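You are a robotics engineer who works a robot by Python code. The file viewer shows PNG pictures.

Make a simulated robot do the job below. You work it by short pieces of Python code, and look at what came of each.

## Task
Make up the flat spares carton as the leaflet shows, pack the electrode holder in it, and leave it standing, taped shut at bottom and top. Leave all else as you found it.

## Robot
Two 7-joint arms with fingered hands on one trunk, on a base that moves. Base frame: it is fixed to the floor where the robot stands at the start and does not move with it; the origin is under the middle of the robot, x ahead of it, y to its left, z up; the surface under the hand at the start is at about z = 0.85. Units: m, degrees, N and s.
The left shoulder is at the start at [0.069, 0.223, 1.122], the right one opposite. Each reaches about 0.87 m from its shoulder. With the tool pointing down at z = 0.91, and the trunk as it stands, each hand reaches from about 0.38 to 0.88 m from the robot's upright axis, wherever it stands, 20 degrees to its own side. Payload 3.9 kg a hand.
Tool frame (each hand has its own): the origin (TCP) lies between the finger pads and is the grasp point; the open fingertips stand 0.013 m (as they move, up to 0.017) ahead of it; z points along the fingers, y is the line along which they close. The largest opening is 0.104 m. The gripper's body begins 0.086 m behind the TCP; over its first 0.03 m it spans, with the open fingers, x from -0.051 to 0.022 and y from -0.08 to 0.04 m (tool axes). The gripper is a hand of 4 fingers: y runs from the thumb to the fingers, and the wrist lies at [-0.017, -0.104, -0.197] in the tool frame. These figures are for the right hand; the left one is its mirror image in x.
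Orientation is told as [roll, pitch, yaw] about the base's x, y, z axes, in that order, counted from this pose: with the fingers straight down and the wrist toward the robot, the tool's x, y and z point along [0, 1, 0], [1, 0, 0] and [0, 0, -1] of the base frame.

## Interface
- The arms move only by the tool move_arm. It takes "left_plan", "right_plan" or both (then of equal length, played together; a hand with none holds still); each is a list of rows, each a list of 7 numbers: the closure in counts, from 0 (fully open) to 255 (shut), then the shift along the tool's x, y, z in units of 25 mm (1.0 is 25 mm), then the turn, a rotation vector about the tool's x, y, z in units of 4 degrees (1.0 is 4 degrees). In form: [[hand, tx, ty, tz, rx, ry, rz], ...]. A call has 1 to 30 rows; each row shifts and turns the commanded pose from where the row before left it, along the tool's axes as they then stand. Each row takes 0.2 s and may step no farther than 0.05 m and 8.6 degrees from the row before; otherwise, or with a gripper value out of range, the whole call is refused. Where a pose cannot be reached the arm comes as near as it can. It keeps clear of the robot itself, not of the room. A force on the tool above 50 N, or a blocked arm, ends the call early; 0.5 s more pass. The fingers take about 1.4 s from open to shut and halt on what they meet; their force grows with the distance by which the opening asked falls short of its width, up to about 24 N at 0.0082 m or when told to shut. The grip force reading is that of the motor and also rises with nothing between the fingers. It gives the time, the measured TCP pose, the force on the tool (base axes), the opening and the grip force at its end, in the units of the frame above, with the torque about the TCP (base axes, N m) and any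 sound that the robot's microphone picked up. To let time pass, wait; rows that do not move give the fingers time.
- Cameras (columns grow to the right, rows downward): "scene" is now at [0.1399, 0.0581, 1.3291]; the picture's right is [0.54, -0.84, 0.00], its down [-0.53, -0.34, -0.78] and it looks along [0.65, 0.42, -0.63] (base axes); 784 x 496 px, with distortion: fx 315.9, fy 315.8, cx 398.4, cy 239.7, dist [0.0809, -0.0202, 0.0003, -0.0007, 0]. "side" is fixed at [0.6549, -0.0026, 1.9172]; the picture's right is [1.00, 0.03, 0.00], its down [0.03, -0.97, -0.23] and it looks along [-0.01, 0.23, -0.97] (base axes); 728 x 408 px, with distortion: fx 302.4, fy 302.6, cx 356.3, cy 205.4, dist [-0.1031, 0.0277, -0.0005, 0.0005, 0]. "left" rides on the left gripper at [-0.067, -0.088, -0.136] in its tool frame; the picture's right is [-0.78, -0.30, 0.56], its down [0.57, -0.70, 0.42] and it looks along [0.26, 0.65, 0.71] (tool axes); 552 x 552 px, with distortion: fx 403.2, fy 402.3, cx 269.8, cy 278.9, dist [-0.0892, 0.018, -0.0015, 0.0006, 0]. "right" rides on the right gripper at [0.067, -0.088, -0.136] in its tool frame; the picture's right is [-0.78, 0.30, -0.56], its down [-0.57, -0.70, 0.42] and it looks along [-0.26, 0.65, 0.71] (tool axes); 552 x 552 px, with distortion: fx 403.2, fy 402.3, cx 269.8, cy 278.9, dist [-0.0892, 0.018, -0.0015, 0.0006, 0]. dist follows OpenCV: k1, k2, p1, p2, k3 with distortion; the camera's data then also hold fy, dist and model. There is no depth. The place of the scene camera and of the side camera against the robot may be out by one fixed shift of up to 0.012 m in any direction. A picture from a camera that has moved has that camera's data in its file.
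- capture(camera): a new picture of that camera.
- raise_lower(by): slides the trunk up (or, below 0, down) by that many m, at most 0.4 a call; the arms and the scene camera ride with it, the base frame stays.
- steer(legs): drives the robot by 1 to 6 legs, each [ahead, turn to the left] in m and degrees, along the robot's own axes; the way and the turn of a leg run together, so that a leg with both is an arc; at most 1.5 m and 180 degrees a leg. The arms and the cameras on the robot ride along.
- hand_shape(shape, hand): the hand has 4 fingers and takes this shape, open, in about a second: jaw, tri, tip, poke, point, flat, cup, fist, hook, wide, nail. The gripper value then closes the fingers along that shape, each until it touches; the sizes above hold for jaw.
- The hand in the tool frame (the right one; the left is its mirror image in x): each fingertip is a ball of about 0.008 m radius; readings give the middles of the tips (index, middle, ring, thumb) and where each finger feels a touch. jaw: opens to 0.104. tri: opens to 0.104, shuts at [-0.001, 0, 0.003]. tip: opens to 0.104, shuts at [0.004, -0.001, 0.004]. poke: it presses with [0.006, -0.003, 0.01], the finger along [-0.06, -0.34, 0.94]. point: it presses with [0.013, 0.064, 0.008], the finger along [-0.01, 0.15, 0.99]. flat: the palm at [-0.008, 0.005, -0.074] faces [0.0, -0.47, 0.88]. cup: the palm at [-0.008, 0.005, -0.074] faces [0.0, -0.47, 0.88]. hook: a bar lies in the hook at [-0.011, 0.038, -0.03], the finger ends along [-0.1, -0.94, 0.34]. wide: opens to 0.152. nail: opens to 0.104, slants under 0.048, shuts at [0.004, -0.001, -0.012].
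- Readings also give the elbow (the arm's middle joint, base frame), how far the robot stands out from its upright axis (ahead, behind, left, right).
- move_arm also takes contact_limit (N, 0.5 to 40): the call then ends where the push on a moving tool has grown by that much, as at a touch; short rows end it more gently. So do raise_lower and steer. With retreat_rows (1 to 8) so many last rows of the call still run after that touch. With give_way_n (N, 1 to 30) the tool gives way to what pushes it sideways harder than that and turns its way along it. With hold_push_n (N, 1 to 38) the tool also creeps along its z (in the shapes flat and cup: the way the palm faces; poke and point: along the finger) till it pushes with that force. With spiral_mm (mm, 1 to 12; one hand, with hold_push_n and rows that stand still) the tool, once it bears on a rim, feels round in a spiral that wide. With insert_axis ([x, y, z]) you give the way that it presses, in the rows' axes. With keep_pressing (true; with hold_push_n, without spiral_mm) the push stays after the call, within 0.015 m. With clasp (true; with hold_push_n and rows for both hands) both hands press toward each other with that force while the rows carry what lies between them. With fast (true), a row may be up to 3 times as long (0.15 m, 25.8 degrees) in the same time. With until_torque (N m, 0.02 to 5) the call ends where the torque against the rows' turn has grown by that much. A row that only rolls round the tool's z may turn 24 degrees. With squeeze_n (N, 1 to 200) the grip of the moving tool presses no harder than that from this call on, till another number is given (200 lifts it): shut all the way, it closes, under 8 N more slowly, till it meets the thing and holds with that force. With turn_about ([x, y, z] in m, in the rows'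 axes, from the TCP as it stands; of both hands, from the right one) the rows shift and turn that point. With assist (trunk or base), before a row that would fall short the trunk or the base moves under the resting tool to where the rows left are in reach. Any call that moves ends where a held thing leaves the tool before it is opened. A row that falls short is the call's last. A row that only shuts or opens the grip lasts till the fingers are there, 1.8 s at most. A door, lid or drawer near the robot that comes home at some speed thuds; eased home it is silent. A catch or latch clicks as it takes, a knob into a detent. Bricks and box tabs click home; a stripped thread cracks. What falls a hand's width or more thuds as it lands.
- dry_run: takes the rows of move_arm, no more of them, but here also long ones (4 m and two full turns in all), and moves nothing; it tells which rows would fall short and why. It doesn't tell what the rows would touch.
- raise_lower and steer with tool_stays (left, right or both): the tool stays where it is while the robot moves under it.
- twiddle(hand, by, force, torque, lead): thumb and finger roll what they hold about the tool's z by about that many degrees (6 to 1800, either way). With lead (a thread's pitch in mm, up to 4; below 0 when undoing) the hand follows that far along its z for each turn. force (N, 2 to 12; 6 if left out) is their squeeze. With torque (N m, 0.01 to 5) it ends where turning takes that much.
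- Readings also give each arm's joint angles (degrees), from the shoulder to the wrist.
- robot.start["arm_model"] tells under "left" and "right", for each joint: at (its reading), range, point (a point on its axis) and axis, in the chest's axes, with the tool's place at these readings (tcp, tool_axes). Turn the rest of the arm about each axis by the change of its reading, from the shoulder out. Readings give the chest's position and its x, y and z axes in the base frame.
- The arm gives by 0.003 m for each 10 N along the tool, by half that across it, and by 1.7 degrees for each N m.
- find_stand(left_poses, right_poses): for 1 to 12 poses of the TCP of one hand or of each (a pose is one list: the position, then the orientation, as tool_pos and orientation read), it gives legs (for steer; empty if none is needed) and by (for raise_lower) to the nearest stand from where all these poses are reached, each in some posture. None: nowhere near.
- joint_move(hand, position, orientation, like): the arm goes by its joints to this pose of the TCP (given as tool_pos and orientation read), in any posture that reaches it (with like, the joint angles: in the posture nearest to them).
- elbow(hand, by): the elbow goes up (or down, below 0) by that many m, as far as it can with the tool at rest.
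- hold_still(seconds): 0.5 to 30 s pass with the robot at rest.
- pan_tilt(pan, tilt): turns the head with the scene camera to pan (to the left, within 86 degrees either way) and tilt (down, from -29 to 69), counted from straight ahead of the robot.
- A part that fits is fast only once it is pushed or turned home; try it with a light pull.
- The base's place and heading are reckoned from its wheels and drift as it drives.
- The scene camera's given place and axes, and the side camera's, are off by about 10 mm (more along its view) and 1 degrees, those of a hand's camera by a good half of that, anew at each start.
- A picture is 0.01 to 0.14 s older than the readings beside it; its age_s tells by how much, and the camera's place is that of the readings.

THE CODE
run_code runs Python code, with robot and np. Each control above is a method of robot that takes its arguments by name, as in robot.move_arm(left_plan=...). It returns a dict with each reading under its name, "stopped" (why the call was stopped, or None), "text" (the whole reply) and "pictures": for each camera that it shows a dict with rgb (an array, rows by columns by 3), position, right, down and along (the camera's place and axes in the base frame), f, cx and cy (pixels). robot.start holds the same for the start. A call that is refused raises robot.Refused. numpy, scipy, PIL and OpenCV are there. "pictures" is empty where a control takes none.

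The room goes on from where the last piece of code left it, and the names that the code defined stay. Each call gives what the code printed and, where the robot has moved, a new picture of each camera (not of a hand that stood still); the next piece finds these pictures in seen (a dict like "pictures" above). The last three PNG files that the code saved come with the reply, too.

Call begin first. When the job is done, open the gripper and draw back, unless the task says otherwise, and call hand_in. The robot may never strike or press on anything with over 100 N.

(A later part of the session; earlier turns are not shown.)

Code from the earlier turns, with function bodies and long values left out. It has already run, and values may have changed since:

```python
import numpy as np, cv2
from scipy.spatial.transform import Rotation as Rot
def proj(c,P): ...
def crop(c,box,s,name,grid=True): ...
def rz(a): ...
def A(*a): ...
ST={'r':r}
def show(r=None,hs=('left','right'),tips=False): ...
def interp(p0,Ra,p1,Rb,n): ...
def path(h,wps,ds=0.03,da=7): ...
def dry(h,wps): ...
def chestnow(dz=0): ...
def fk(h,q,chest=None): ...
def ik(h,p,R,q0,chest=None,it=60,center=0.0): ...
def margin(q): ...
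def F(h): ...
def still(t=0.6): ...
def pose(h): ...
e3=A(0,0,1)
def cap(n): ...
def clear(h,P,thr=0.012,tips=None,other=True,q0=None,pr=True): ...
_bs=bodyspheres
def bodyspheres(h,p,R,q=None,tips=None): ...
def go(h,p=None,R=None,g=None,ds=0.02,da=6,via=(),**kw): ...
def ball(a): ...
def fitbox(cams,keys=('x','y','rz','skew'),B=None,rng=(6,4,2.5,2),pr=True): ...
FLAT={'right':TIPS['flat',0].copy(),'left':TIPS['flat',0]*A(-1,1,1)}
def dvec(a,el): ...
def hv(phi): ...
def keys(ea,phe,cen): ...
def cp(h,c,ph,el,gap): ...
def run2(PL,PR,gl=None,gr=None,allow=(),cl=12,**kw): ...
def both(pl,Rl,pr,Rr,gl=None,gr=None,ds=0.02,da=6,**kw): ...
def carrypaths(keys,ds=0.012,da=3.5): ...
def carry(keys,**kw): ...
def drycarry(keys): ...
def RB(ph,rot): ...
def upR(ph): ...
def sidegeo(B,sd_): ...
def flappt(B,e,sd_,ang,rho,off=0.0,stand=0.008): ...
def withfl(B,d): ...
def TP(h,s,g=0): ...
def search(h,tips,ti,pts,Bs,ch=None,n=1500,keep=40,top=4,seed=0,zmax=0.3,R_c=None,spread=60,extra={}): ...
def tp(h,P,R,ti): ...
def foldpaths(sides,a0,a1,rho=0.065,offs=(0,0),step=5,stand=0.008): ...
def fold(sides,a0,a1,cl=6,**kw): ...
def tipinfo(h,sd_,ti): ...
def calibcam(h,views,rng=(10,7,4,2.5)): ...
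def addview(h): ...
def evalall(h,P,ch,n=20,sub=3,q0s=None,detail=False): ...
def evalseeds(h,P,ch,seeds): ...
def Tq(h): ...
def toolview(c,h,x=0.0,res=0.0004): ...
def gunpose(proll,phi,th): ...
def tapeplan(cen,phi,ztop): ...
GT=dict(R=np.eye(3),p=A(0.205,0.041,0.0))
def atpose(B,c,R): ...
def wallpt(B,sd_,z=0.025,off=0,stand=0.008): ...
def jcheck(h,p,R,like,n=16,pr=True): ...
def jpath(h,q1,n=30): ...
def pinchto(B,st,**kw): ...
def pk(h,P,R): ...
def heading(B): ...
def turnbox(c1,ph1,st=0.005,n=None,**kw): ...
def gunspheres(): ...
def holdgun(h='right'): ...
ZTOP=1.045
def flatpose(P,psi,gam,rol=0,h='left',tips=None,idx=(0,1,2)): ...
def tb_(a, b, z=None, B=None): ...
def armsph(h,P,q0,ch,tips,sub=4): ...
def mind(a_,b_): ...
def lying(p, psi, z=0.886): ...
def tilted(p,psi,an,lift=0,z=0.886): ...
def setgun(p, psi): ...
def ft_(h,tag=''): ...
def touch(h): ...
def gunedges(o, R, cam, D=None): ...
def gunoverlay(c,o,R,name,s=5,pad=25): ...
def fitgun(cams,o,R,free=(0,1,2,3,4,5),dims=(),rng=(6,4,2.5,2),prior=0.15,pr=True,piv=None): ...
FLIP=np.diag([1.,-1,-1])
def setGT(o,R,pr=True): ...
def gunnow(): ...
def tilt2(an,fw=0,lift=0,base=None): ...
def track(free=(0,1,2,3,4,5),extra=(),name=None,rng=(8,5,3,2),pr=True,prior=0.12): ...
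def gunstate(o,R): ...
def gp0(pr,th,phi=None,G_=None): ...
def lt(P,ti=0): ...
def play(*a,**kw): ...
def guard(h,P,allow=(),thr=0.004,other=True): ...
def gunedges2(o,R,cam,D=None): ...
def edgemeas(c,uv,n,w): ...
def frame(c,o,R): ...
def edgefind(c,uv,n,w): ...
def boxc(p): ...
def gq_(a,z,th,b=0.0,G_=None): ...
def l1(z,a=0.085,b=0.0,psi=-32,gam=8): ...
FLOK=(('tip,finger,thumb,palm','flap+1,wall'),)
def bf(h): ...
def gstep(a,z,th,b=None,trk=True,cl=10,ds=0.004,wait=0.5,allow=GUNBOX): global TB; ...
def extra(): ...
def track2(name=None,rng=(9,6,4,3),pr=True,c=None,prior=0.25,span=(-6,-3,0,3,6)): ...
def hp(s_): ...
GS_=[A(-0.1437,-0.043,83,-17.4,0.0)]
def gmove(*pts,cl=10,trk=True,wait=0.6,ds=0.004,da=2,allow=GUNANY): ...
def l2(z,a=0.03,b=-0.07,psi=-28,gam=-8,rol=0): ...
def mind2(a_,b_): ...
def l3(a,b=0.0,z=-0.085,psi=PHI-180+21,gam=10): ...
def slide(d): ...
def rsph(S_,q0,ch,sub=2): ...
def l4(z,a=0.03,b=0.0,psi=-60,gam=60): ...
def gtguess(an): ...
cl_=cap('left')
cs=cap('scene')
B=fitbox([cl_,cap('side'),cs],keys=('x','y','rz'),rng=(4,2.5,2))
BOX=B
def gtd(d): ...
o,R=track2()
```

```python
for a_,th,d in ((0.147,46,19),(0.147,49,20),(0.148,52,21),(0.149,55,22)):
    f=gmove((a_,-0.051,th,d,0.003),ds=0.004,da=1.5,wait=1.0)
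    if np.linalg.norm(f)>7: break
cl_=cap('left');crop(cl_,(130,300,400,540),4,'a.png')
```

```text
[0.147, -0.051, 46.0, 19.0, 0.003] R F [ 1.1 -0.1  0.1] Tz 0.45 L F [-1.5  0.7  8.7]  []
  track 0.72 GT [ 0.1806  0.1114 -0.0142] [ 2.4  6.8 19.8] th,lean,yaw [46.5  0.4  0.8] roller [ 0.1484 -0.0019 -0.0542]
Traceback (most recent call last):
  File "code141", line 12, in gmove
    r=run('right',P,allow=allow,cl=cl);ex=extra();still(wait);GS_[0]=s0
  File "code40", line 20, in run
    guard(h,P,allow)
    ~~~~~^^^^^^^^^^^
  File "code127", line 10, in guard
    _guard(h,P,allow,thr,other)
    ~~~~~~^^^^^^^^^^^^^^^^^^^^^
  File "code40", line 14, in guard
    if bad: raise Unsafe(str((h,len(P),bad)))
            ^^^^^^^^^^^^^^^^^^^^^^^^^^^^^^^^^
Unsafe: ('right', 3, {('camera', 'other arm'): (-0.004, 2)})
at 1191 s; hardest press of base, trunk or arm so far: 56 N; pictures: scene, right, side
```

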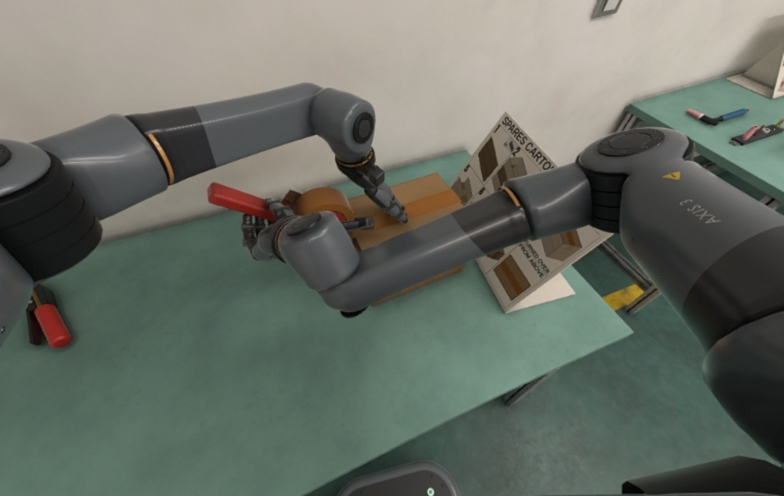

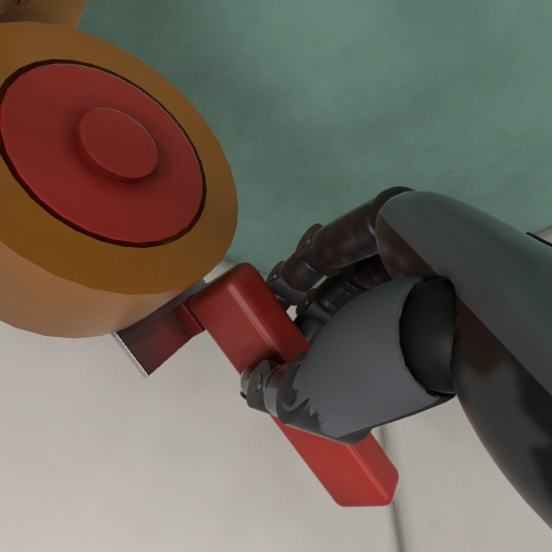

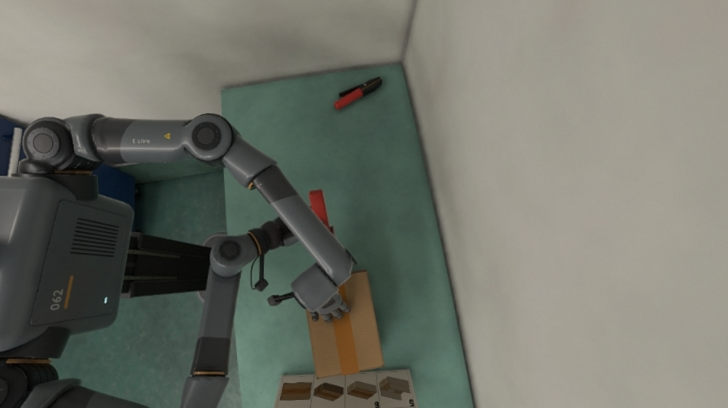

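```python
gmove((0.156,-0.051,42,17.5,0.003),ds=0.004,da=2,trk=False)
go('left',*l4(0.012),allow=FLOK+(('camera','other'),),cl=None,ds=0.006)
W=[l4(0.012,-0.02,0,-64,55)];print(dry('left',W));clear('left',path('left',W,0.02,6),thr=0.03)
go('left',*W[0],allow=FLOK,cl=None,ds=0.01,da=3)
for z in (0.0,-0.005,-0.008,-0.011,-0.013):
    go('left',*l4(z,-0.02,0,-64,55),allow=FLOK,cl=9,ds=0.006);still(0.5);print(z,np.round(bf('left'),1))
    if F('left')[2]>8.5: break
print(ST['r']['left_joint angles'])
cl_=cap('left');B=fitbox([cl_,cap('side'),cap('scene')],keys=('x','y','rz'),rng=(4,2.5,2));print(np.round(boxc(B['c']),4),heading(B))
```

```text
[0.156, -0.051, 42.0, 17.5, 0.003] R F [-0.  -0.2  0.3] Tz 0.28 L F [-1.2  0.4  8.4]  []
every row is in reach
left fingertips at the last pose, as now bent (base frame): [[0.6, -0.16, 1.075], [0.628, -0.153, 1.065], [0.651, -0.136, 1.073], [0.568, -0.148, 1.113]]
clear left n 3 margin 6 err 0.000 q [ 85.  21. -84.  52. -83.  69. 162.] {('tip', 'flap+1 a+'): (0.028, 0), ('tip', 'flap+1 b+'): (0.013, 0), ('tip', 'flap+1 b-'): (0.013, 0), ('forearm', 'other arm'): (0.005, 2), ('tip', 'flap+1 a-'): (0.026, 2)}
Traceback (most recent call last):
  File "code40", line 25, in go
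    return run(h,path(h,list(via)+[(p,R)],ds,da),g,**kw)
  File "code40", line 20, in run
    guard(h,P,allow)
    ~~~~~^^^^^^^^^^^
  File "code127", line 10, in guard
    _guard(h,P,allow,thr,other)
    ~~~~~~^^^^^^^^^^^^^^^^^^^^^
  File "code40", line 14, in guard
    if bad: raise Unsafe(str((h,len(P),bad)))
            ^^^^^^^^^^^^^^^^^^^^^^^^^^^^^^^^^
Unsafe: ('left', 2, {('forearm', 'other arm'): (-0.001, 1)})
at 1197 s; hardest press of base, trunk or arm so far: 56 N; pictures: scene, right, left, side
```

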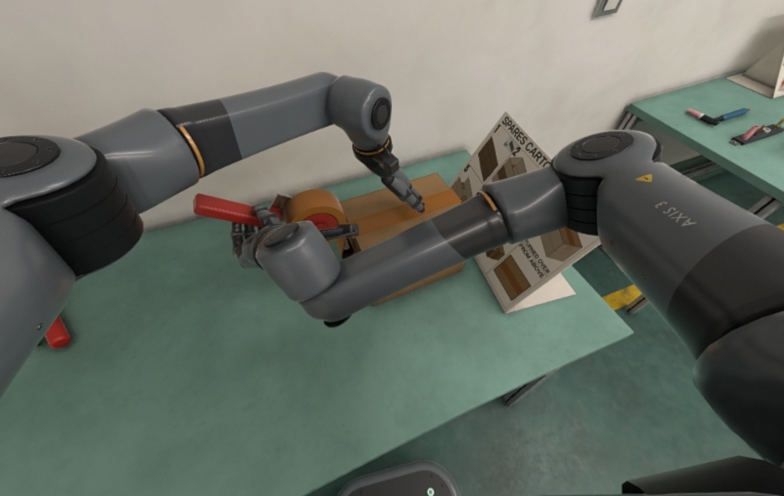

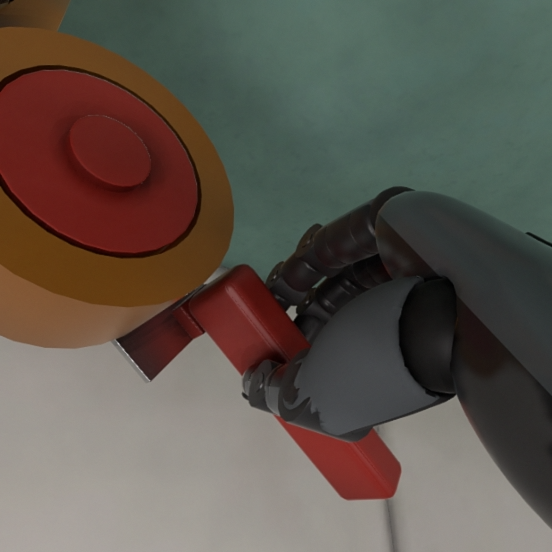

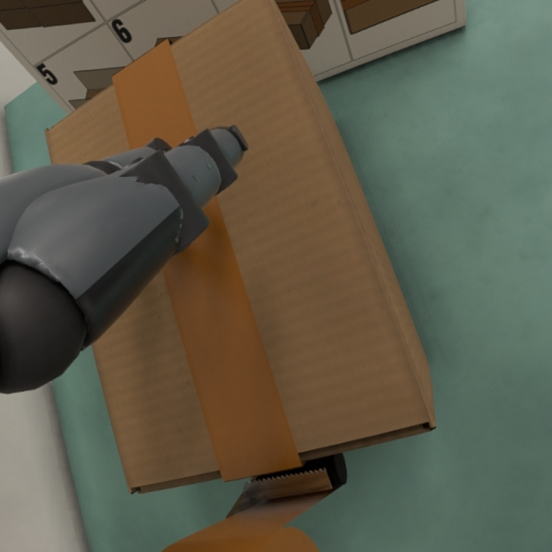

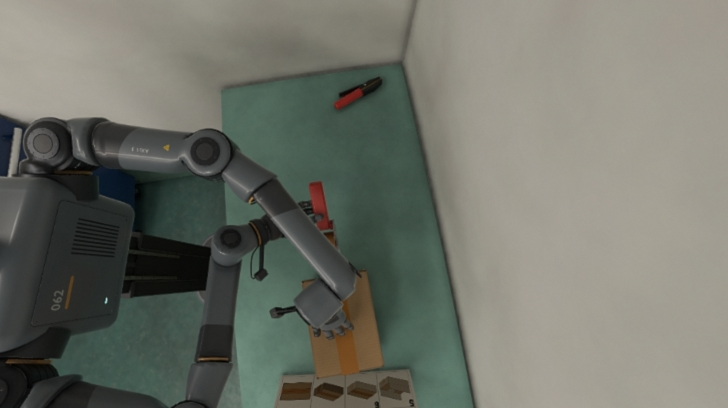

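```python
qR=np.array(ST['r']['right_joint angles']);qL=np.array(ST['r']['left_joint angles']);ch=chestnow();print(qL,qR)
RS,mm=rsph([(0.156,-0.051,42,17.5,0),(0.148,-0.051,49,20,0),(0.149,-0.051,55,22,0),(0.150,-0.045,60,22,0)],qR,ch)
def lsph(pl,q0,center):
    q=np.array(q0,float)
    for p,R in interp(*pose('left'),*pl,4): q,e,pts=ik('left',p,R,q,ch,it=24,center=center)
    return bodyspheres('left',*pl,q)+(q,)
for a_,b_,psi,gam in ((-0.02,0,-64,55),(-0.02,0,-64,65),(-0.02,0,-75,65),(0.0,0.03,-70,65),(0.0,0.04,-75,72),(-0.02,0.03,-85,70)):
    L=lsph(l4(-0.011,a_,b_,psi,gam),qL,0.05);print(a_,b_,psi,gam,np.round(L[3]),[mind(L,x) for x in RS[1:]])
```

```text
[ 83.9  20.1 -81.9  51.2 -84.6  70.1 162.1] [ 71.5  31.5 -93.3 109.4   5.2 -56.5 -59.1]
-0.02 0 -64 55 [ 83.  19. -85.  50. -83.  67. 161.] [(0.005, 'forearm', 'wrist'), (-0.004, 'camera', 'camera'), (-0.014, 'camera', 'camera')]
-0.02 0 -64 65 [ 88.   8. -87.  32. -81.  78. 156.] [(-0.014, 'forearm', 'wrist'), (-0.009, 'forearm', 'wrist'), (-0.0, 'forearm', 'wrist')]
-0.02 0 -75 65 [ 87.   5. -86.  26. -81.  79. 142.] [(-0.02, 'forearm', 'wrist'), (-0.01, 'forearm', 'wrist'), (-0.002, 'forearm', 'wrist')]
0.0 0.03 -70 65 [ 87.   5. -86.  21. -81.  79. 142.] [(-0.013, 'forearm', 'wrist'), (0.001, 'forearm', 'wrist'), (0.012, 'forearm', 'wrist')]
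0.0 0.04 -75 72 [  88.   -9. -124.    2.  -46.   86.  127.] [(-0.064, 'forearm', 'wrist'), (-0.059, 'forearm', 'wrist'), (-0.04, 'forearm', 'wrist')]
-0.02 0.03 -85 70 [ 100.   -1. -138.   22.  -26.   74.  124.] [(-0.008, 'forearm', 'wrist'), (-0.004, 'forearm', 'wrist'), (-0.0, 'forearm', 'wrist')]
at 1197 s; hardest press of base, trunk or arm so far: 56 N; pictures: none, as the robot has not moved
```

```python
def lsph(pl,q0,ch,center=0.05):
    q=np.array(q0,float)
    for p,R in interp(*pose('left'),*pl,3): q,e,pts=ik('left',p,R,q,ch,it=20,center=center)
    nm,S,r_=_bs('left',*pl,None,FLAT['left']);_,_,pts,axs=fk('left',q,ch);u=np.linspace(0,0.9,7)[:,None]
    S=np.vstack([S,pts[3]+(pts[5]-pts[3])*u,pts[1]+(pts[3]-pts[1])*u[3:],pts[5]+axs[5]*0.04,pts[5]-axs[5]*0.04]);r_=np.r_[r_,[0.06]+[0.047]*6,[0.058]*4,0.047,0.047]
    return nm+['forearm']*7+['upperarm']*4+['wrist']*2,S,r_,q,e
res_=[]
for chz in (1.39,1.45):
  ch=(A(0,0,chz),np.eye(3));RS,mm=rsph([(0.156,-0.051,42,17.5,0),(0.148,-0.051,49,20,0),(0.149,-0.051,55,22,0),(0.150,-0.045,60,22,0)],qR,ch)
  for a_ in (0.03,0.07):
    for b_ in (0.02,0.06):
      for psi in (-65,-85):
        for gam in (55,65,75):
            L=lsph(l4(-0.011,a_,b_,psi,gam),qL,ch);d=min(mind(L,x) for x in RS)
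            res_.append((d,int(margin(L[3])-L[4]*1e4),chz,a_,b_,psi,gam,np.round(L[3]).astype(int).tolist()))
res_.sort(key=lambda x:-x[0][0]+(0.05 if x[1]<5 else 0))
for x in res_[:10]: print(x)
```

```text
((0.004, 'thumb', 'gun roll'), 17, 1.39, 0.03, 0.02, -65, 65, [85, 17, -86, 41, -82, 78, 154])
((0.004, 'thumb', 'gun roll'), 20, 1.45, 0.03, 0.02, -65, 65, [80, 12, -87, 33, -85, 73, 151])
((-0.004, 'thumb', 'gun roll'), 28, 1.39, 0.03, 0.02, -85, 65, [85, 13, -85, 30, -82, 79, 128])
((-0.004, 'thumb', 'gun roll'), 17, 1.45, 0.03, 0.02, -85, 65, [80, 6, -86, 20, -84, 74, 124])
((-0.008, 'thumb', 'gun roll'), 14, 1.39, 0.03, 0.06, -85, 55, [81, 10, -80, 17, -78, 74, 114])
((-0.009, 'thumb', 'gun roll'), 20, 1.39, 0.07, 0.02, -65, 75, [88, 14, -90, 34, -82, 87, 152])
((-0.009, 'thumb', 'gun roll'), 23, 1.45, 0.07, 0.02, -65, 75, [82, 8, -90, 26, -85, 83, 148])
((-0.011, 'forearm', 'wrist'), 15, 1.39, 0.03, 0.06, -65, 65, [86, 7, -85, 18, -81, 80, 141])
((-0.016, 'thumb', 'gun roll'), 29, 1.39, 0.07, 0.02, -85, 75, [88, 12, -90, 31, -85, 85, 130])
((-0.016, 'thumb', 'gun roll'), 19, 1.39, 0.07, 0.06, -85, 65, [84, 13, -85, 22, -82, 79, 119])
at 1197 s; hardest press of base, trunk or arm so far: 56 N; pictures: none, as the robot has not moved
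```

```python
L4=(0.025,0.02,-65,65);OTH=(('forearm','other'),)
go('left',*l4(0.012,*L4),allow=FLOK+OTH,cl=None,ds=0.01,da=3)
for z in (0.0,-0.005,-0.008,-0.011,-0.013):
    go('left',*l4(z,*L4),allow=FLOK,cl=9,ds=0.006);still(0.5);print(z,np.round(bf('left'),1))
    if F('left')[2]>8.5: break
print(ST['r']['left_joint angles'])
cl_=cap('left');B=fitbox([cl_,cap('side'),cap('scene')],keys=('x','y','rz'),rng=(4,2.5,2));print(np.round(boxc(B['c']),4),heading(B))
for a_,th,d in ((0.147,46,19),(0.147,49,20),(0.148,52,21),(0.149,55,22)):
    f=gmove((a_,-0.051,th,d,0.003),ds=0.004,da=1.5,wait=1.0)
    if np.linalg.norm(f)>7: break
cl_=cap('left');crop(cl_,(130,250,420,520),3,'a.png')
```

```text
0.0 [ 0.1  0.1 -0.1]
-0.005 [0.3 0.1 1.6]
-0.008 [ 1.9 -0.5  5.7]
Traceback (most recent call last):
  File "code40", line 25, in go
    return run(h,path(h,list(via)+[(p,R)],ds,da),g,**kw)
  File "code40", line 20, in run
    guard(h,P,allow)
    ~~~~~^^^^^^^^^^^
  File "code127", line 10, in guard
    _guard(h,P,allow,thr,other)
    ~~~~~~^^^^^^^^^^^^^^^^^^^^^
  File "code40", line 14, in guard
    if bad: raise Unsafe(str((h,len(P),bad)))
            ^^^^^^^^^^^^^^^^^^^^^^^^^^^^^^^^^
Unsafe: ('left', 1, {('forearm', 'other arm'): (0.002, 0)})
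at 1202 s; hardest press of base, trunk or arm so far: 56 N; pictures: scene, left, side
```

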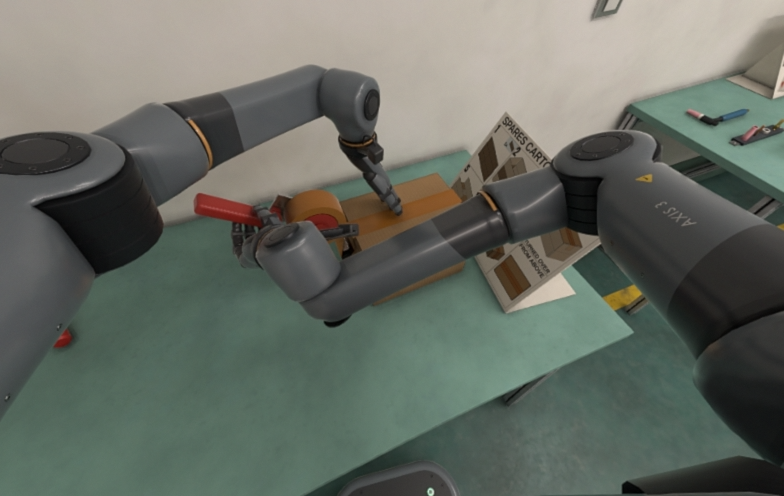

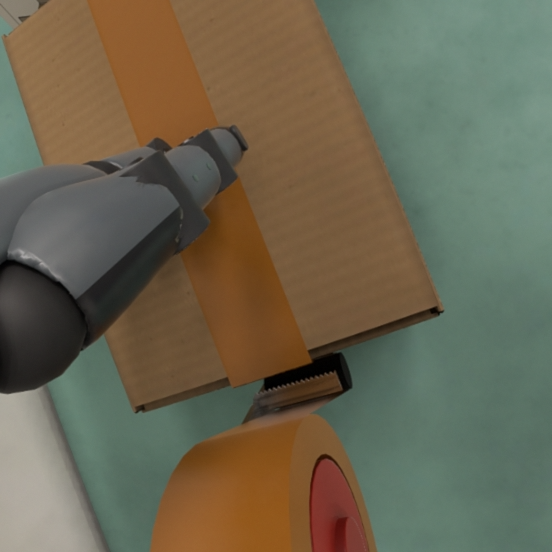

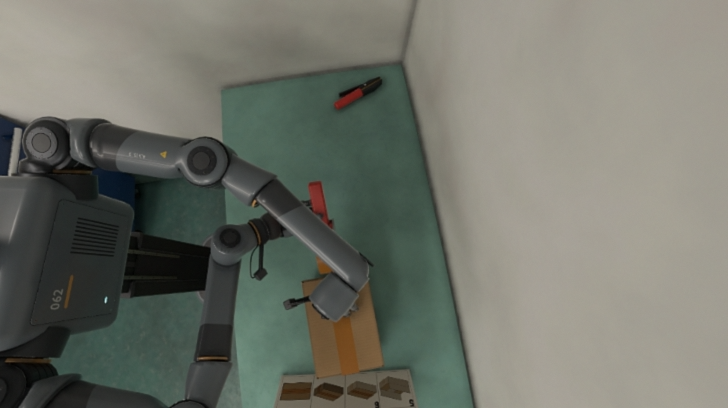

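```python
_guard2=guard
def guard(h,P,allow=(),thr=0.004,other=True):
    w=clear(h,P,thr=0.012,pr=False,other=other)
    ok=tuple((k[0],'other') for k,v in w.items() if k[1]=='other arm' and k[0] in('forearm','wrist') and v[0]>-0.010)
    _guard2(h,P,tuple(allow)+ok,thr,other)
for z in (-0.0105,):
    go('left',*l4(z,*L4),allow=FLOK,cl=9,ds=0.006);still(0.5);print(z,np.round(bf('left'),1))
cl_=cap('left');B=fitbox([cl_,cap('side'),cap('scene')],keys=('x','y','rz'),rng=(4,2.5,2));print(np.round(boxc(B['c']),4),heading(B))
for a_,th,d in ((0.147,46,19),(0.147,49,20),(0.148,52,21),(0.149,55,22)):
    f=gmove((a_,-0.051,th,d,0.003),ds=0.004,da=1.5,wait=1.0)
    if np.linalg.norm(f)>7: break
cl_=cap('left');crop(cl_,(130,250,420,520),3,'a.png')
```

```text
!! left err 0.0054 1.4
-0.0105 [ 4.  -0.9  9.5]
box c [ 0.5885 -0.2439  0.9907] skew 0.4 a [-0.046  0.999  0.   ] c [0. 0. 1.] n [55, 89, 52] med 0.85 {}
[-0.001  -0.0018 -0.0543] 102.9307466418285
[0.147, -0.051, 46.0, 19.0, 0.003] R F [ 1.1 -0.1  0.3] Tz 0.46 L F [ 2.9 -0.8  9. ]  []
  track 0.76 GT [ 0.1796  0.1081 -0.0152] [ 2.1  6.8 19.7] th,lean,yaw [46.5  0.6  0.6] roller [ 0.1483 -0.0028 -0.0523]
[0.147, -0.051, 49.0, 20.0, 0.003] R F [2.1 0.1 0.5] Tz 0.56 L F [ 1.7 -0.7  8.4]  ['heard: snap']
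  track 0.75 GT [ 0.177   0.1117 -0.0143] [ 1.9  6.7 20.9] th,lean,yaw [49.5  0.6  0.3] roller [ 0.1492 -0.0016 -0.052 ]
[0.148, -0.051, 52.0, 21.0, 0.003] R F [ 2.4 -0.4  0.5] Tz 0.64 L F [ 0.4 -0.   8.2]  []
  track 0.76 GT [ 0.1765  0.1179 -0.0125] [ 1.8  6.3 22. ] th,lean,yaw [52.7  0.2  0.2] roller [ 0.151  -0.0008 -0.0533]
[0.149, -0.051, 55.0, 22.0, 0.003] R F [ 3.2 -0.2  0.8] Tz 0.70 L F [ 0.4 -0.   8.2]  []
  track 0.76 GT [ 0.1749  0.1191 -0.0149] [ 2.2  6.7 22.4] th,lean,yaw [55.6  0.2  0.8] roller [ 0.1525 -0.0018 -0.052 ]
at 1213 s; hardest press of base, trunk or arm so far: 56 N; pictures: scene, right, side, a.png
```

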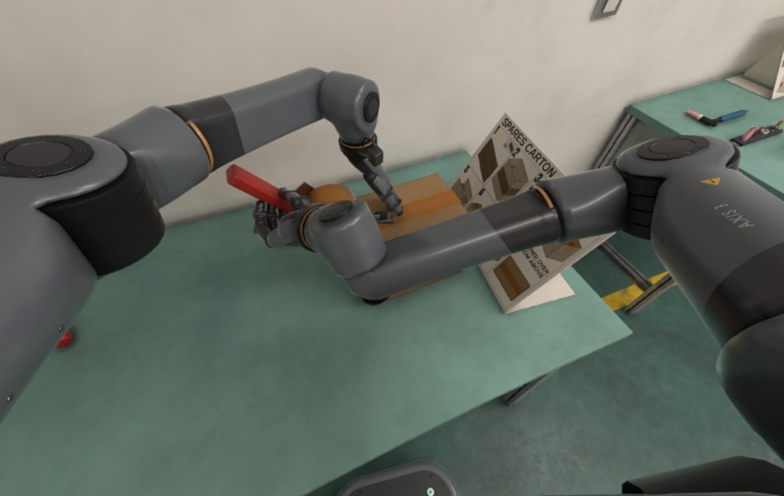

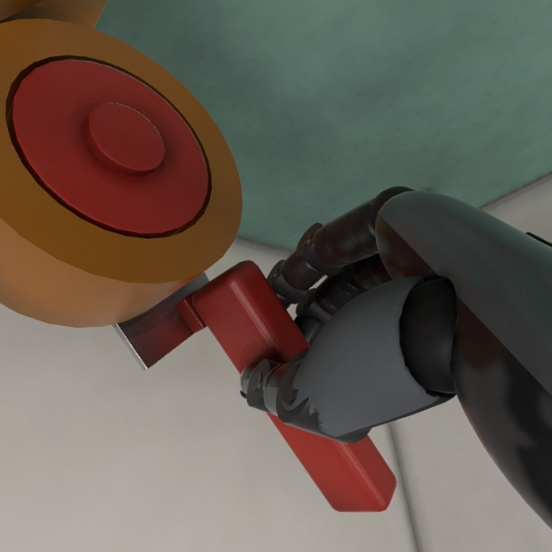

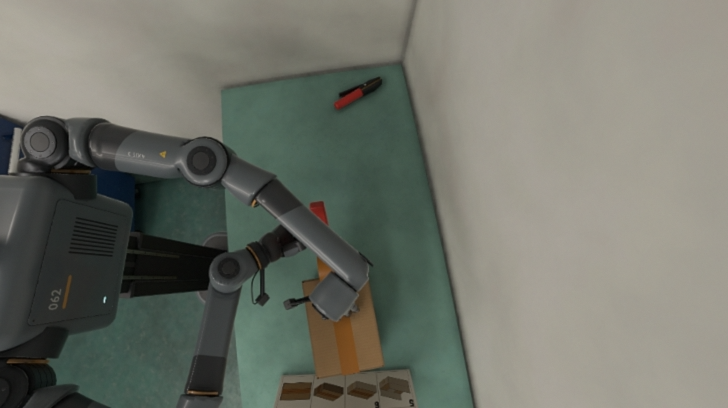

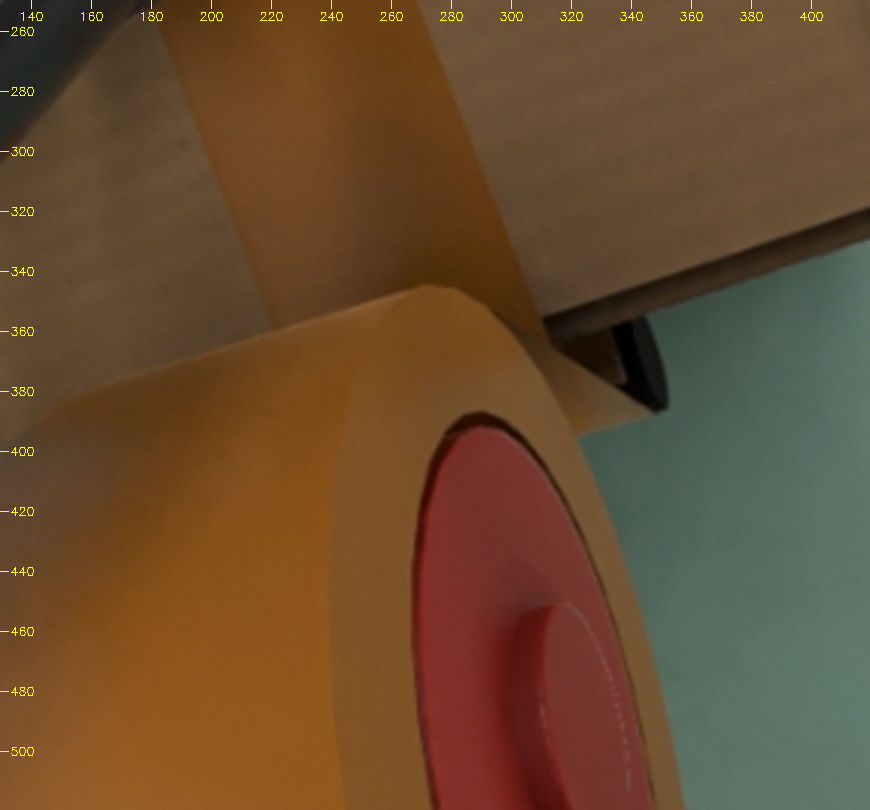

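```python
gmove((0.155,-0.051,48,18,0.003),(0.175,-0.045,32,17),(0.21,-0.035,22,17),ds=0.006,da=2.5,cl=6)
cl_=cap('left');crop(cl_,(130,280,420,552),3,'a.png');cs=cap('scene');crop(cs,(270,180,400,290),8,'b.png')
for z in (0,-0.02,-0.04,-0.06): print(z,[np.round(proj(cs,tb_(0.134,b_,ZTOP+z))[0],1).tolist() for b_ in (-0.024,0.024)])
```

```text
[0.21, -0.035, 22.0, 17.0, 0.003] R F [-0.2 -0.2  0.1] Tz 0.36 L F [-1.6  0.7  7.9]  []
  track 0.80 GT [ 0.1835  0.1052 -0.0125] [ 2.2  6.7 18. ] th,lean,yaw [22.9  0.2  1. ] roller [ 0.2099 -0.0008 -0.039 ]
0 [[351.2, 237.4], [344.2, 221.8]]
-0.02 [[352.3, 243.2], [345.4, 227.7]]
-0.04 [[353.3, 248.7], [346.5, 233.3]]
-0.06 [[354.3, 253.9], [347.6, 238.7]]
at 1221 s; hardest press of base, trunk or arm so far: 56 N; pictures: scene, right, side, a.png, b.png
```

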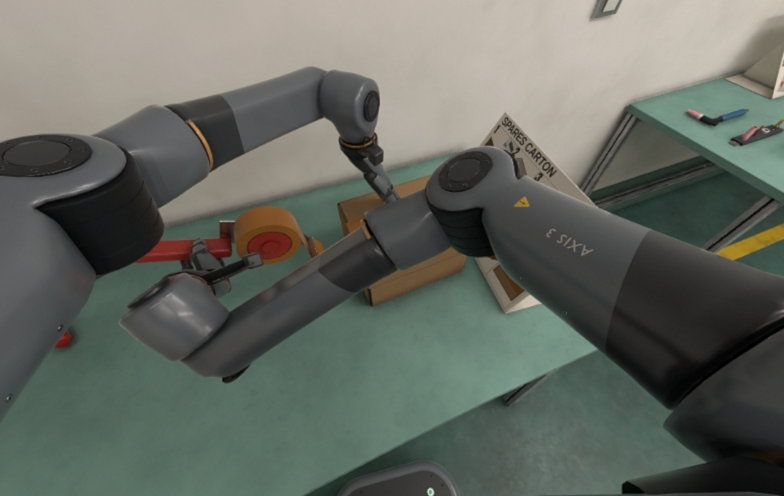

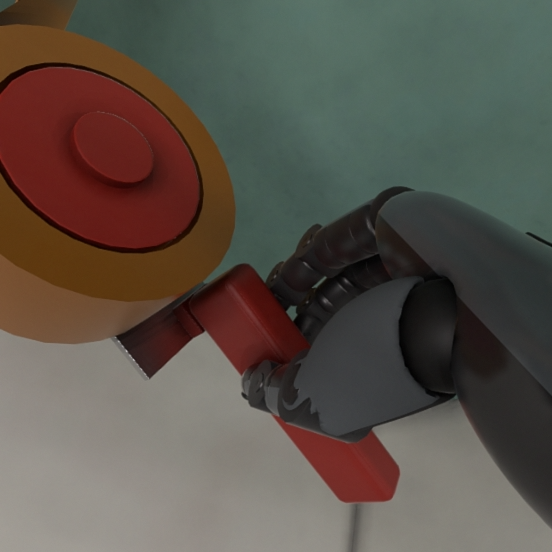

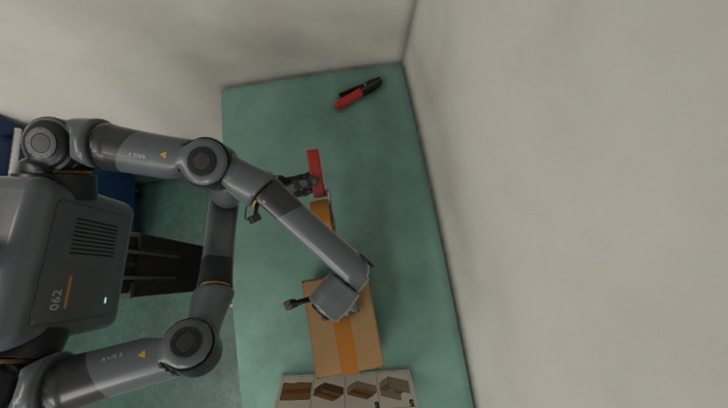

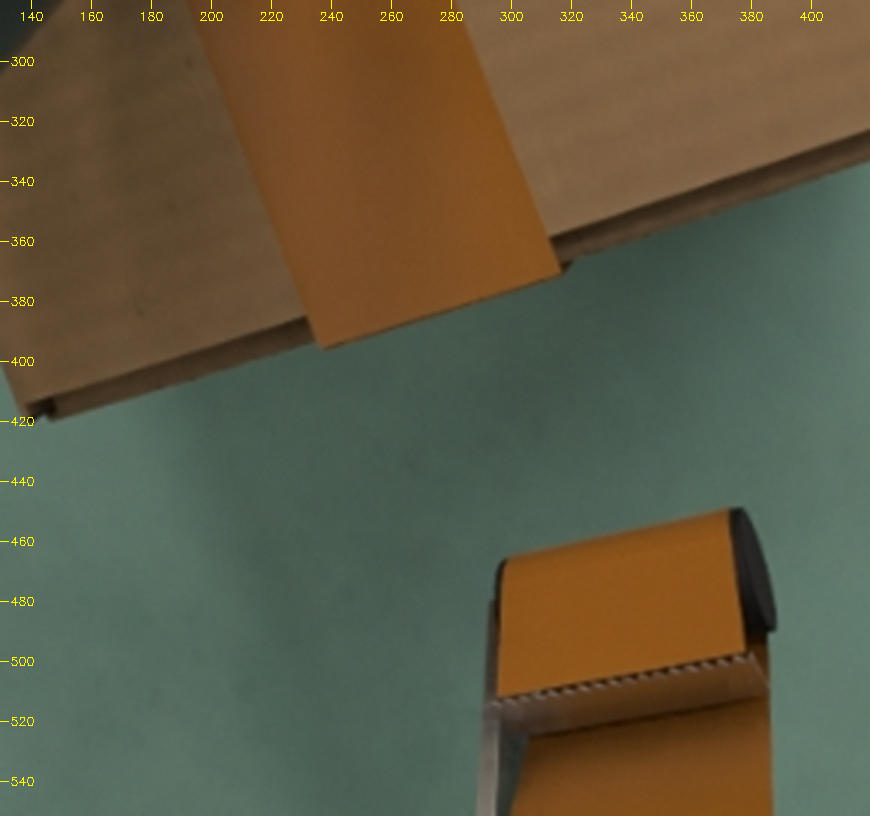

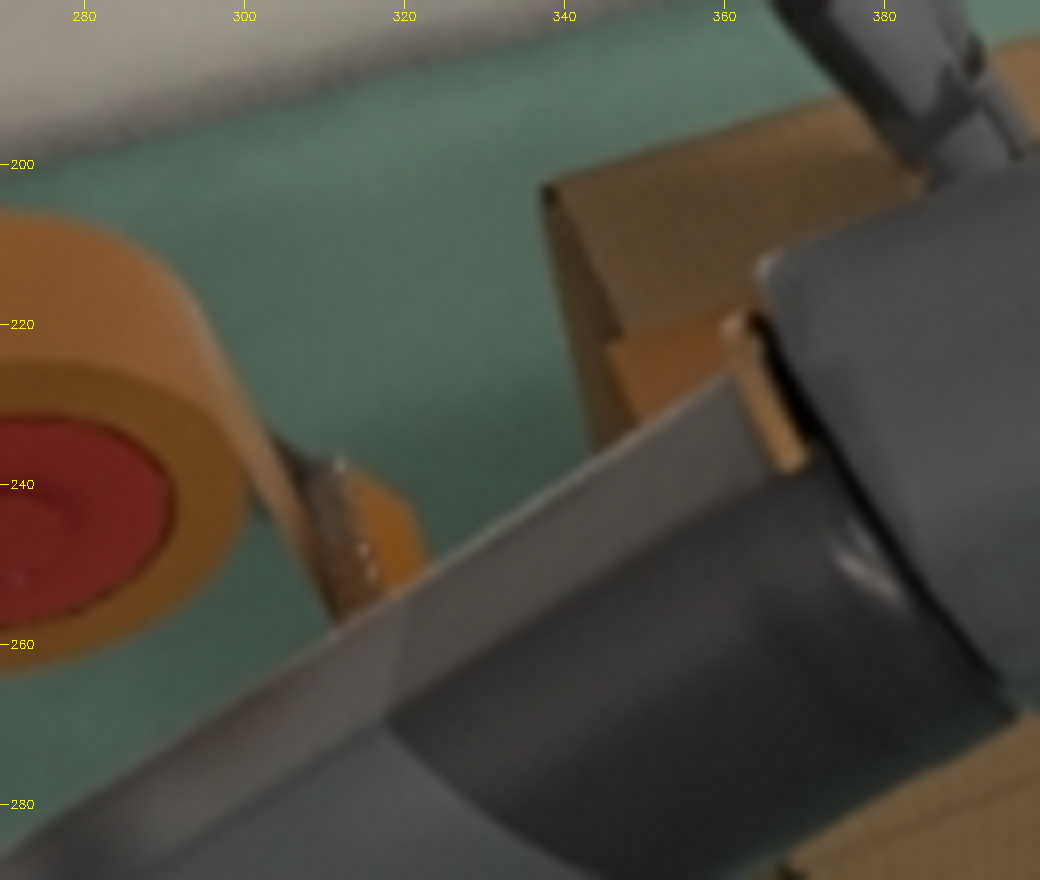

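```python
go('left',*l4(0.02,*L4),allow=FLOK,cl=None,ds=0.008)
W=[l4(0.12,0.04,0.01,-62,58),l4(0.235,0.14,0.05,-58,42),l4(0.25,0.36,0.08,-50,28),l4(0.20,0.52,0.10,-55,25)]
print(dry('left',W));w=clear('left',path('left',W,0.02,6),thr=0.04)
go('left',*W[-1],via=W[:-1],cl=None);still(0.5);show(hs=('left',))
cl_=cap('left');BOX=fitbox([cl_,cap('side'),cap('scene')],keys=('x','y','rz'),rng=(4,2.5,2));PHI=heading(BOX)
u=proj(cl_,tb_(0.134,0,ZTOP-0.04))[0].astype(int);crop(cl_,(max(0,u[0]-90),max(0,u[1]-90),u[0]+90,u[1]+90),5,'a.png')
```

```text
every row is in reach
left fingertips at the last pose, as now bent (base frame): [[0.586, 0.388, 1.259], [0.616, 0.395, 1.255], [0.633, 0.419, 1.258], [0.544, 0.407, 1.279]]
clear left n 32 margin 8 err 0.000 q [ 64.  97. -83.  69. -28.  68.  94.] {('forearm', 'other arm'): (0.031, 0), ('upperarm', 'other arm'): (0.035, 0)}
t 1231.5 stopped: None
  left [0.5474, 0.4757, 1.2306] [-0.4, -2.8, -54.7] F [-0.3, 0.4, -0.7] T [-0.03, 0.0, 0.01] gap 0.0958 gf 0.0 flat q [47.6, 94.8, -60.1, 67.1, -36.2, 70.4, 98.8]
   > left_mean force: [-0.03, 0.01, -0.1]
   > right_mean force: [-0.37, 0.18, -4.19]
   > right_touch: [[0.0109, 0.0258, 0.0034], [-0.0093, 0.0193, 0.0026], [-0.0287, 0.0131, -0.0025], [-0.0007, -0.0017, 0.0029]]
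   > hardest press of base, trunk or arm so far: 56 N
   > stops so far: 4, the hardest at 53 N
box c [ 0.5899 -0.2443  0.9907] skew 0.4 a [-0.032  0.999  0.   ] c [0. 0. 1.] n [38, 154, 43] med 0.55 {}
at 1232 s; hardest press of base, trunk or arm so far: 56 N; pictures: scene, left, side, a.png
```

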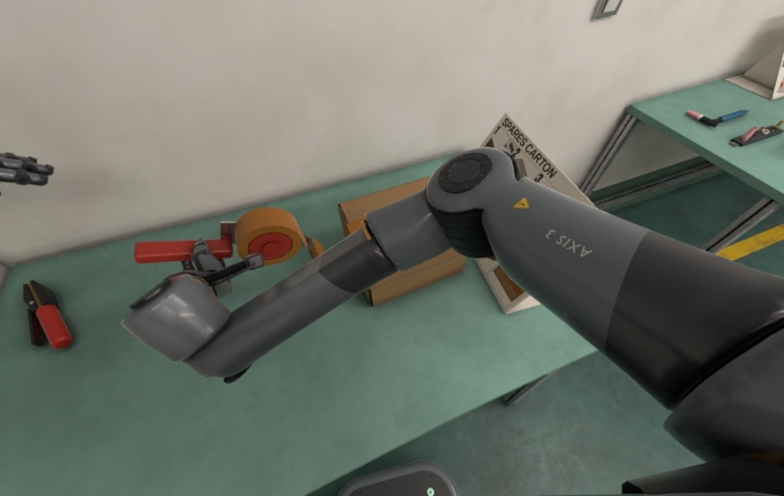

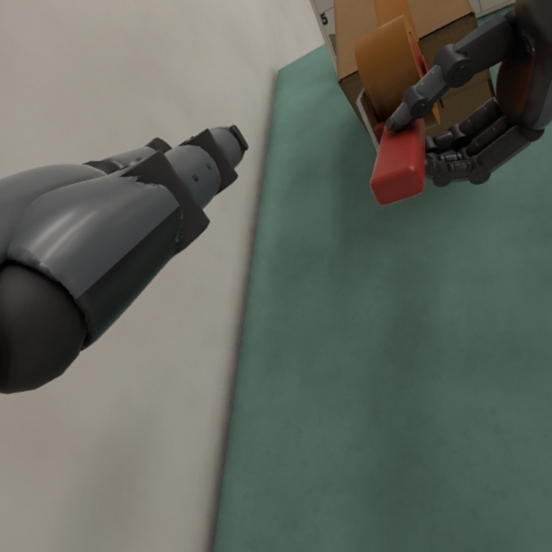

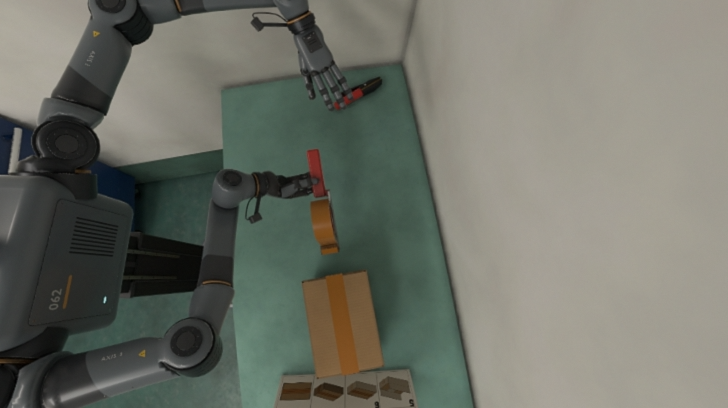

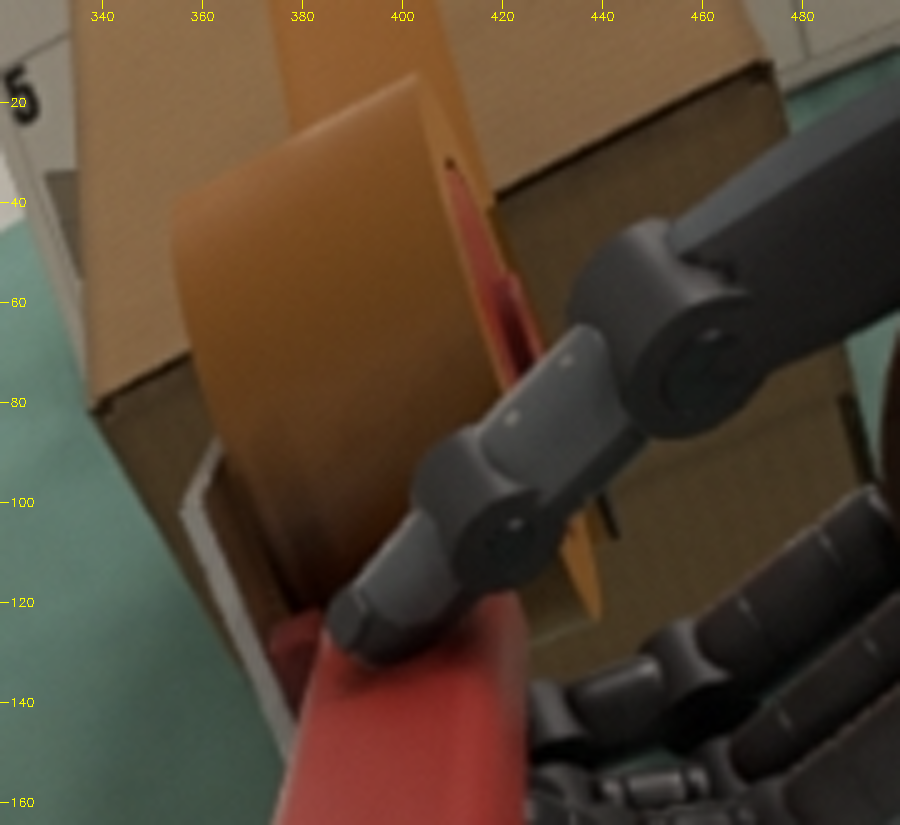

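```python
def gunlie(an,fw=0,lift=0,O=A(0.239,0.294,0.880),psi=176.5):
    R_=rz(psi);piv=O+R_@A(0.011,0,-0.028);Q=Rot.from_rotvec(R_[:,1]*np.radians(an)).as_matrix()
    return piv+Q@(O-piv)+e3*lift-R_[:,0]*fw,Q@R_
def handfor(o,R,G_=None):
    G_=G_ or GT;Rh=R@FLIP@G_['R'].T;return o-Rh@G_['p'],Rh
print(np.round(gunlie(90,0.21,0.04)[0],3),np.round(gunlie(90)[1],2))
LV=flatpose(A(0.66,0.45,1.02),-50,15)
print(dry('left',[LV]));w=clear('left',path('left',[LV],0.02,6),thr=0.04)
go('left',*LV,cl=None);show(hs=('left',))
W=[gp0(tb_(0.27,-0.03,0.99),50,G_=gtd(16)),handfor(*gunlie(90,0.24,0.05),gtd(12))]
print(dry('right',W));w=clear('right',path('right',W,0.02,6),thr=0.04)
```

```text
[0.41  0.284 0.903] [[-0.   -0.06 -1.  ]
 [ 0.   -1.    0.06]
 [-1.    0.    0.  ]]
every row is in reach
left fingertips at the last pose, as now bent (base frame): [[0.634, 0.436, 1.032], [0.663, 0.445, 1.029], [0.678, 0.47, 1.032], [0.588, 0.453, 1.045]]
clear left n 13 margin 14 err 0.001 q [  49.   55. -123.   16.   34.   73.   60.] {}
t 1235.6 stopped: None
  left [0.5895, 0.5117, 0.9878] [-0.5, -13.0, -49.7] F [0.0, 0.8, 0.4] T [-0.01, -0.01, 0.01] gap 0.0958 gf 0.1 flat q [49.1, 55.1, -120.6, 16.1, 31.5, 72.9, 61.1]
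   > right_touch: [[0.0113, 0.0261, 0.0039], [-0.0086, 0.0186, 0.0015], [-0.0298, 0.0129, -0.0004], [-0.0001, -0.001, 0.0023]]
   > left joints allow a turn about the tool's z of: [0.0, 0.0]
   > hardest press of base, trunk or arm so far: 56 N
   > stops so far: 4, the hardest at 53 N
every row is in reach
right fingertips at the last pose, as now bent (base frame): [[0.436, 0.267, 1.104], [0.433, 0.266, 1.124], [0.427, 0.264, 1.145], [0.433, 0.232, 1.121]]
clear right n 13 margin 28 err 0.000 q [ 36.   5. -89.  87. -57. -59.  -5.] {}
at 1236 s; hardest press of base, trunk or arm so far: 56 N; pictures: scene, left, side
```

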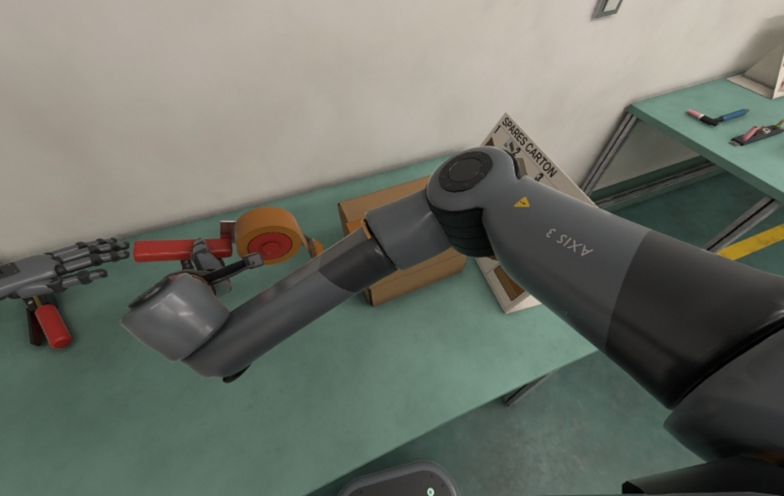

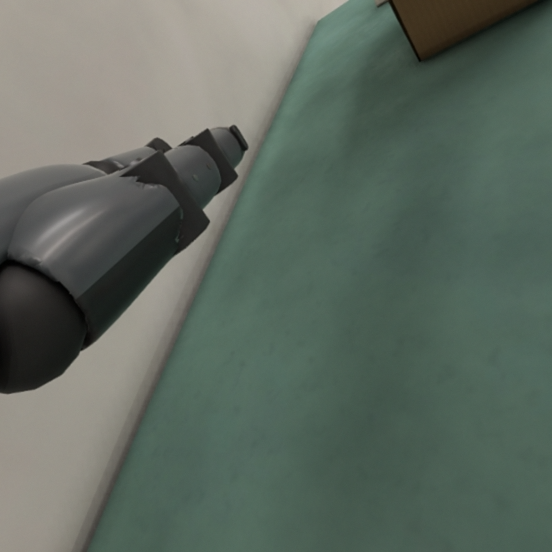

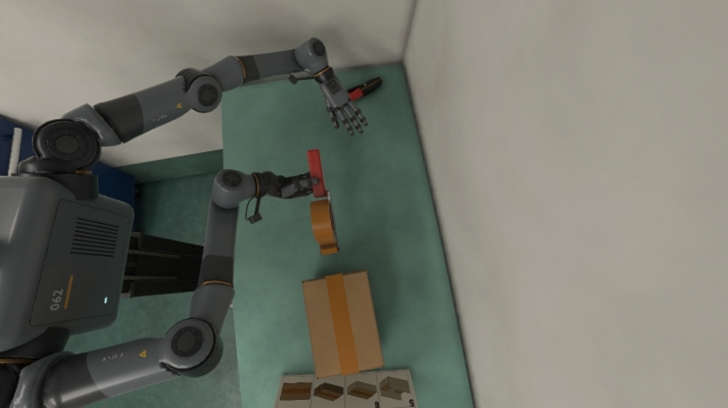

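```python
go('right',*W[-1],via=W[:-1],cl=None,ds=0.012,da=3);still(0.8);ft_('right');o,R=track2()
LV=flatpose(A(0.64,0.22,1.04),-62,2)
print(dry('left',[LV]));w=clear('left',path('left',[LV],0.02,6),thr=0.04)
if all(v[0]>0.015 for v in w.values()):
    go('left',*LV,cl=None);still(0.5);show(hs=('left',));cl_=cap('left')
    u=proj(cl_,tb_(0.134,0,ZTOP-0.04))[0].astype(int);crop(cl_,(max(0,u[0]-110),max(0,u[1]-100),u[0]+110,u[1]+100),4,'a.png')
```

```text
r Ftool [ 4.1  0.9 -0.3] Ttool [0.04 0.01 0.06] gap 0.0206 gf 23.8  []
  track 0.79 GT [ 0.1878  0.0883 -0.0186] [ 1.1  7.2 13.7] th,lean,yaw [91.5  1.8 14.4] roller [ 0.4504 -0.1003 -0.1299]
every row is in reach
left fingertips at the last pose, as now bent (base frame): [[0.611, 0.211, 1.05], [0.642, 0.214, 1.049], [0.662, 0.235, 1.049], [0.569, 0.239, 1.053]]
clear left n 12 margin 26 err 0.000 q [ 41.  65. -80.  65.   3.  47.  56.] {}
t 1246.2 stopped: None
  left [0.5902, 0.284, 0.9863] [-0.4, -25.9, -61.5] F [-0.1, 0.4, -0.7] T [0.0, 0.01, 0.02] gap 0.0958 gf 0.1 flat q [49.4, 67.9, -94.7, 69.2, 15.5, 45.9, 49.3]
   > left_mean force: [-0.07, -0.05, -0.03]
   > right_mean force: [0.14, 0.18, -3.75]
   > right_touch: [[0.0101, 0.023, 0.0043], [-0.0102, 0.0184, 0.0019], [-0.03, 0.0138, -0.0021], [-0.0009, -0.0022, 0.0038]]
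   > hardest press of base, trunk or arm so far: 56 N
   > stops so far: 4, the hardest at 53 N
at 1246 s; hardest press of base, trunk or arm so far: 56 N; pictures: scene, right, left, side, a.png
```

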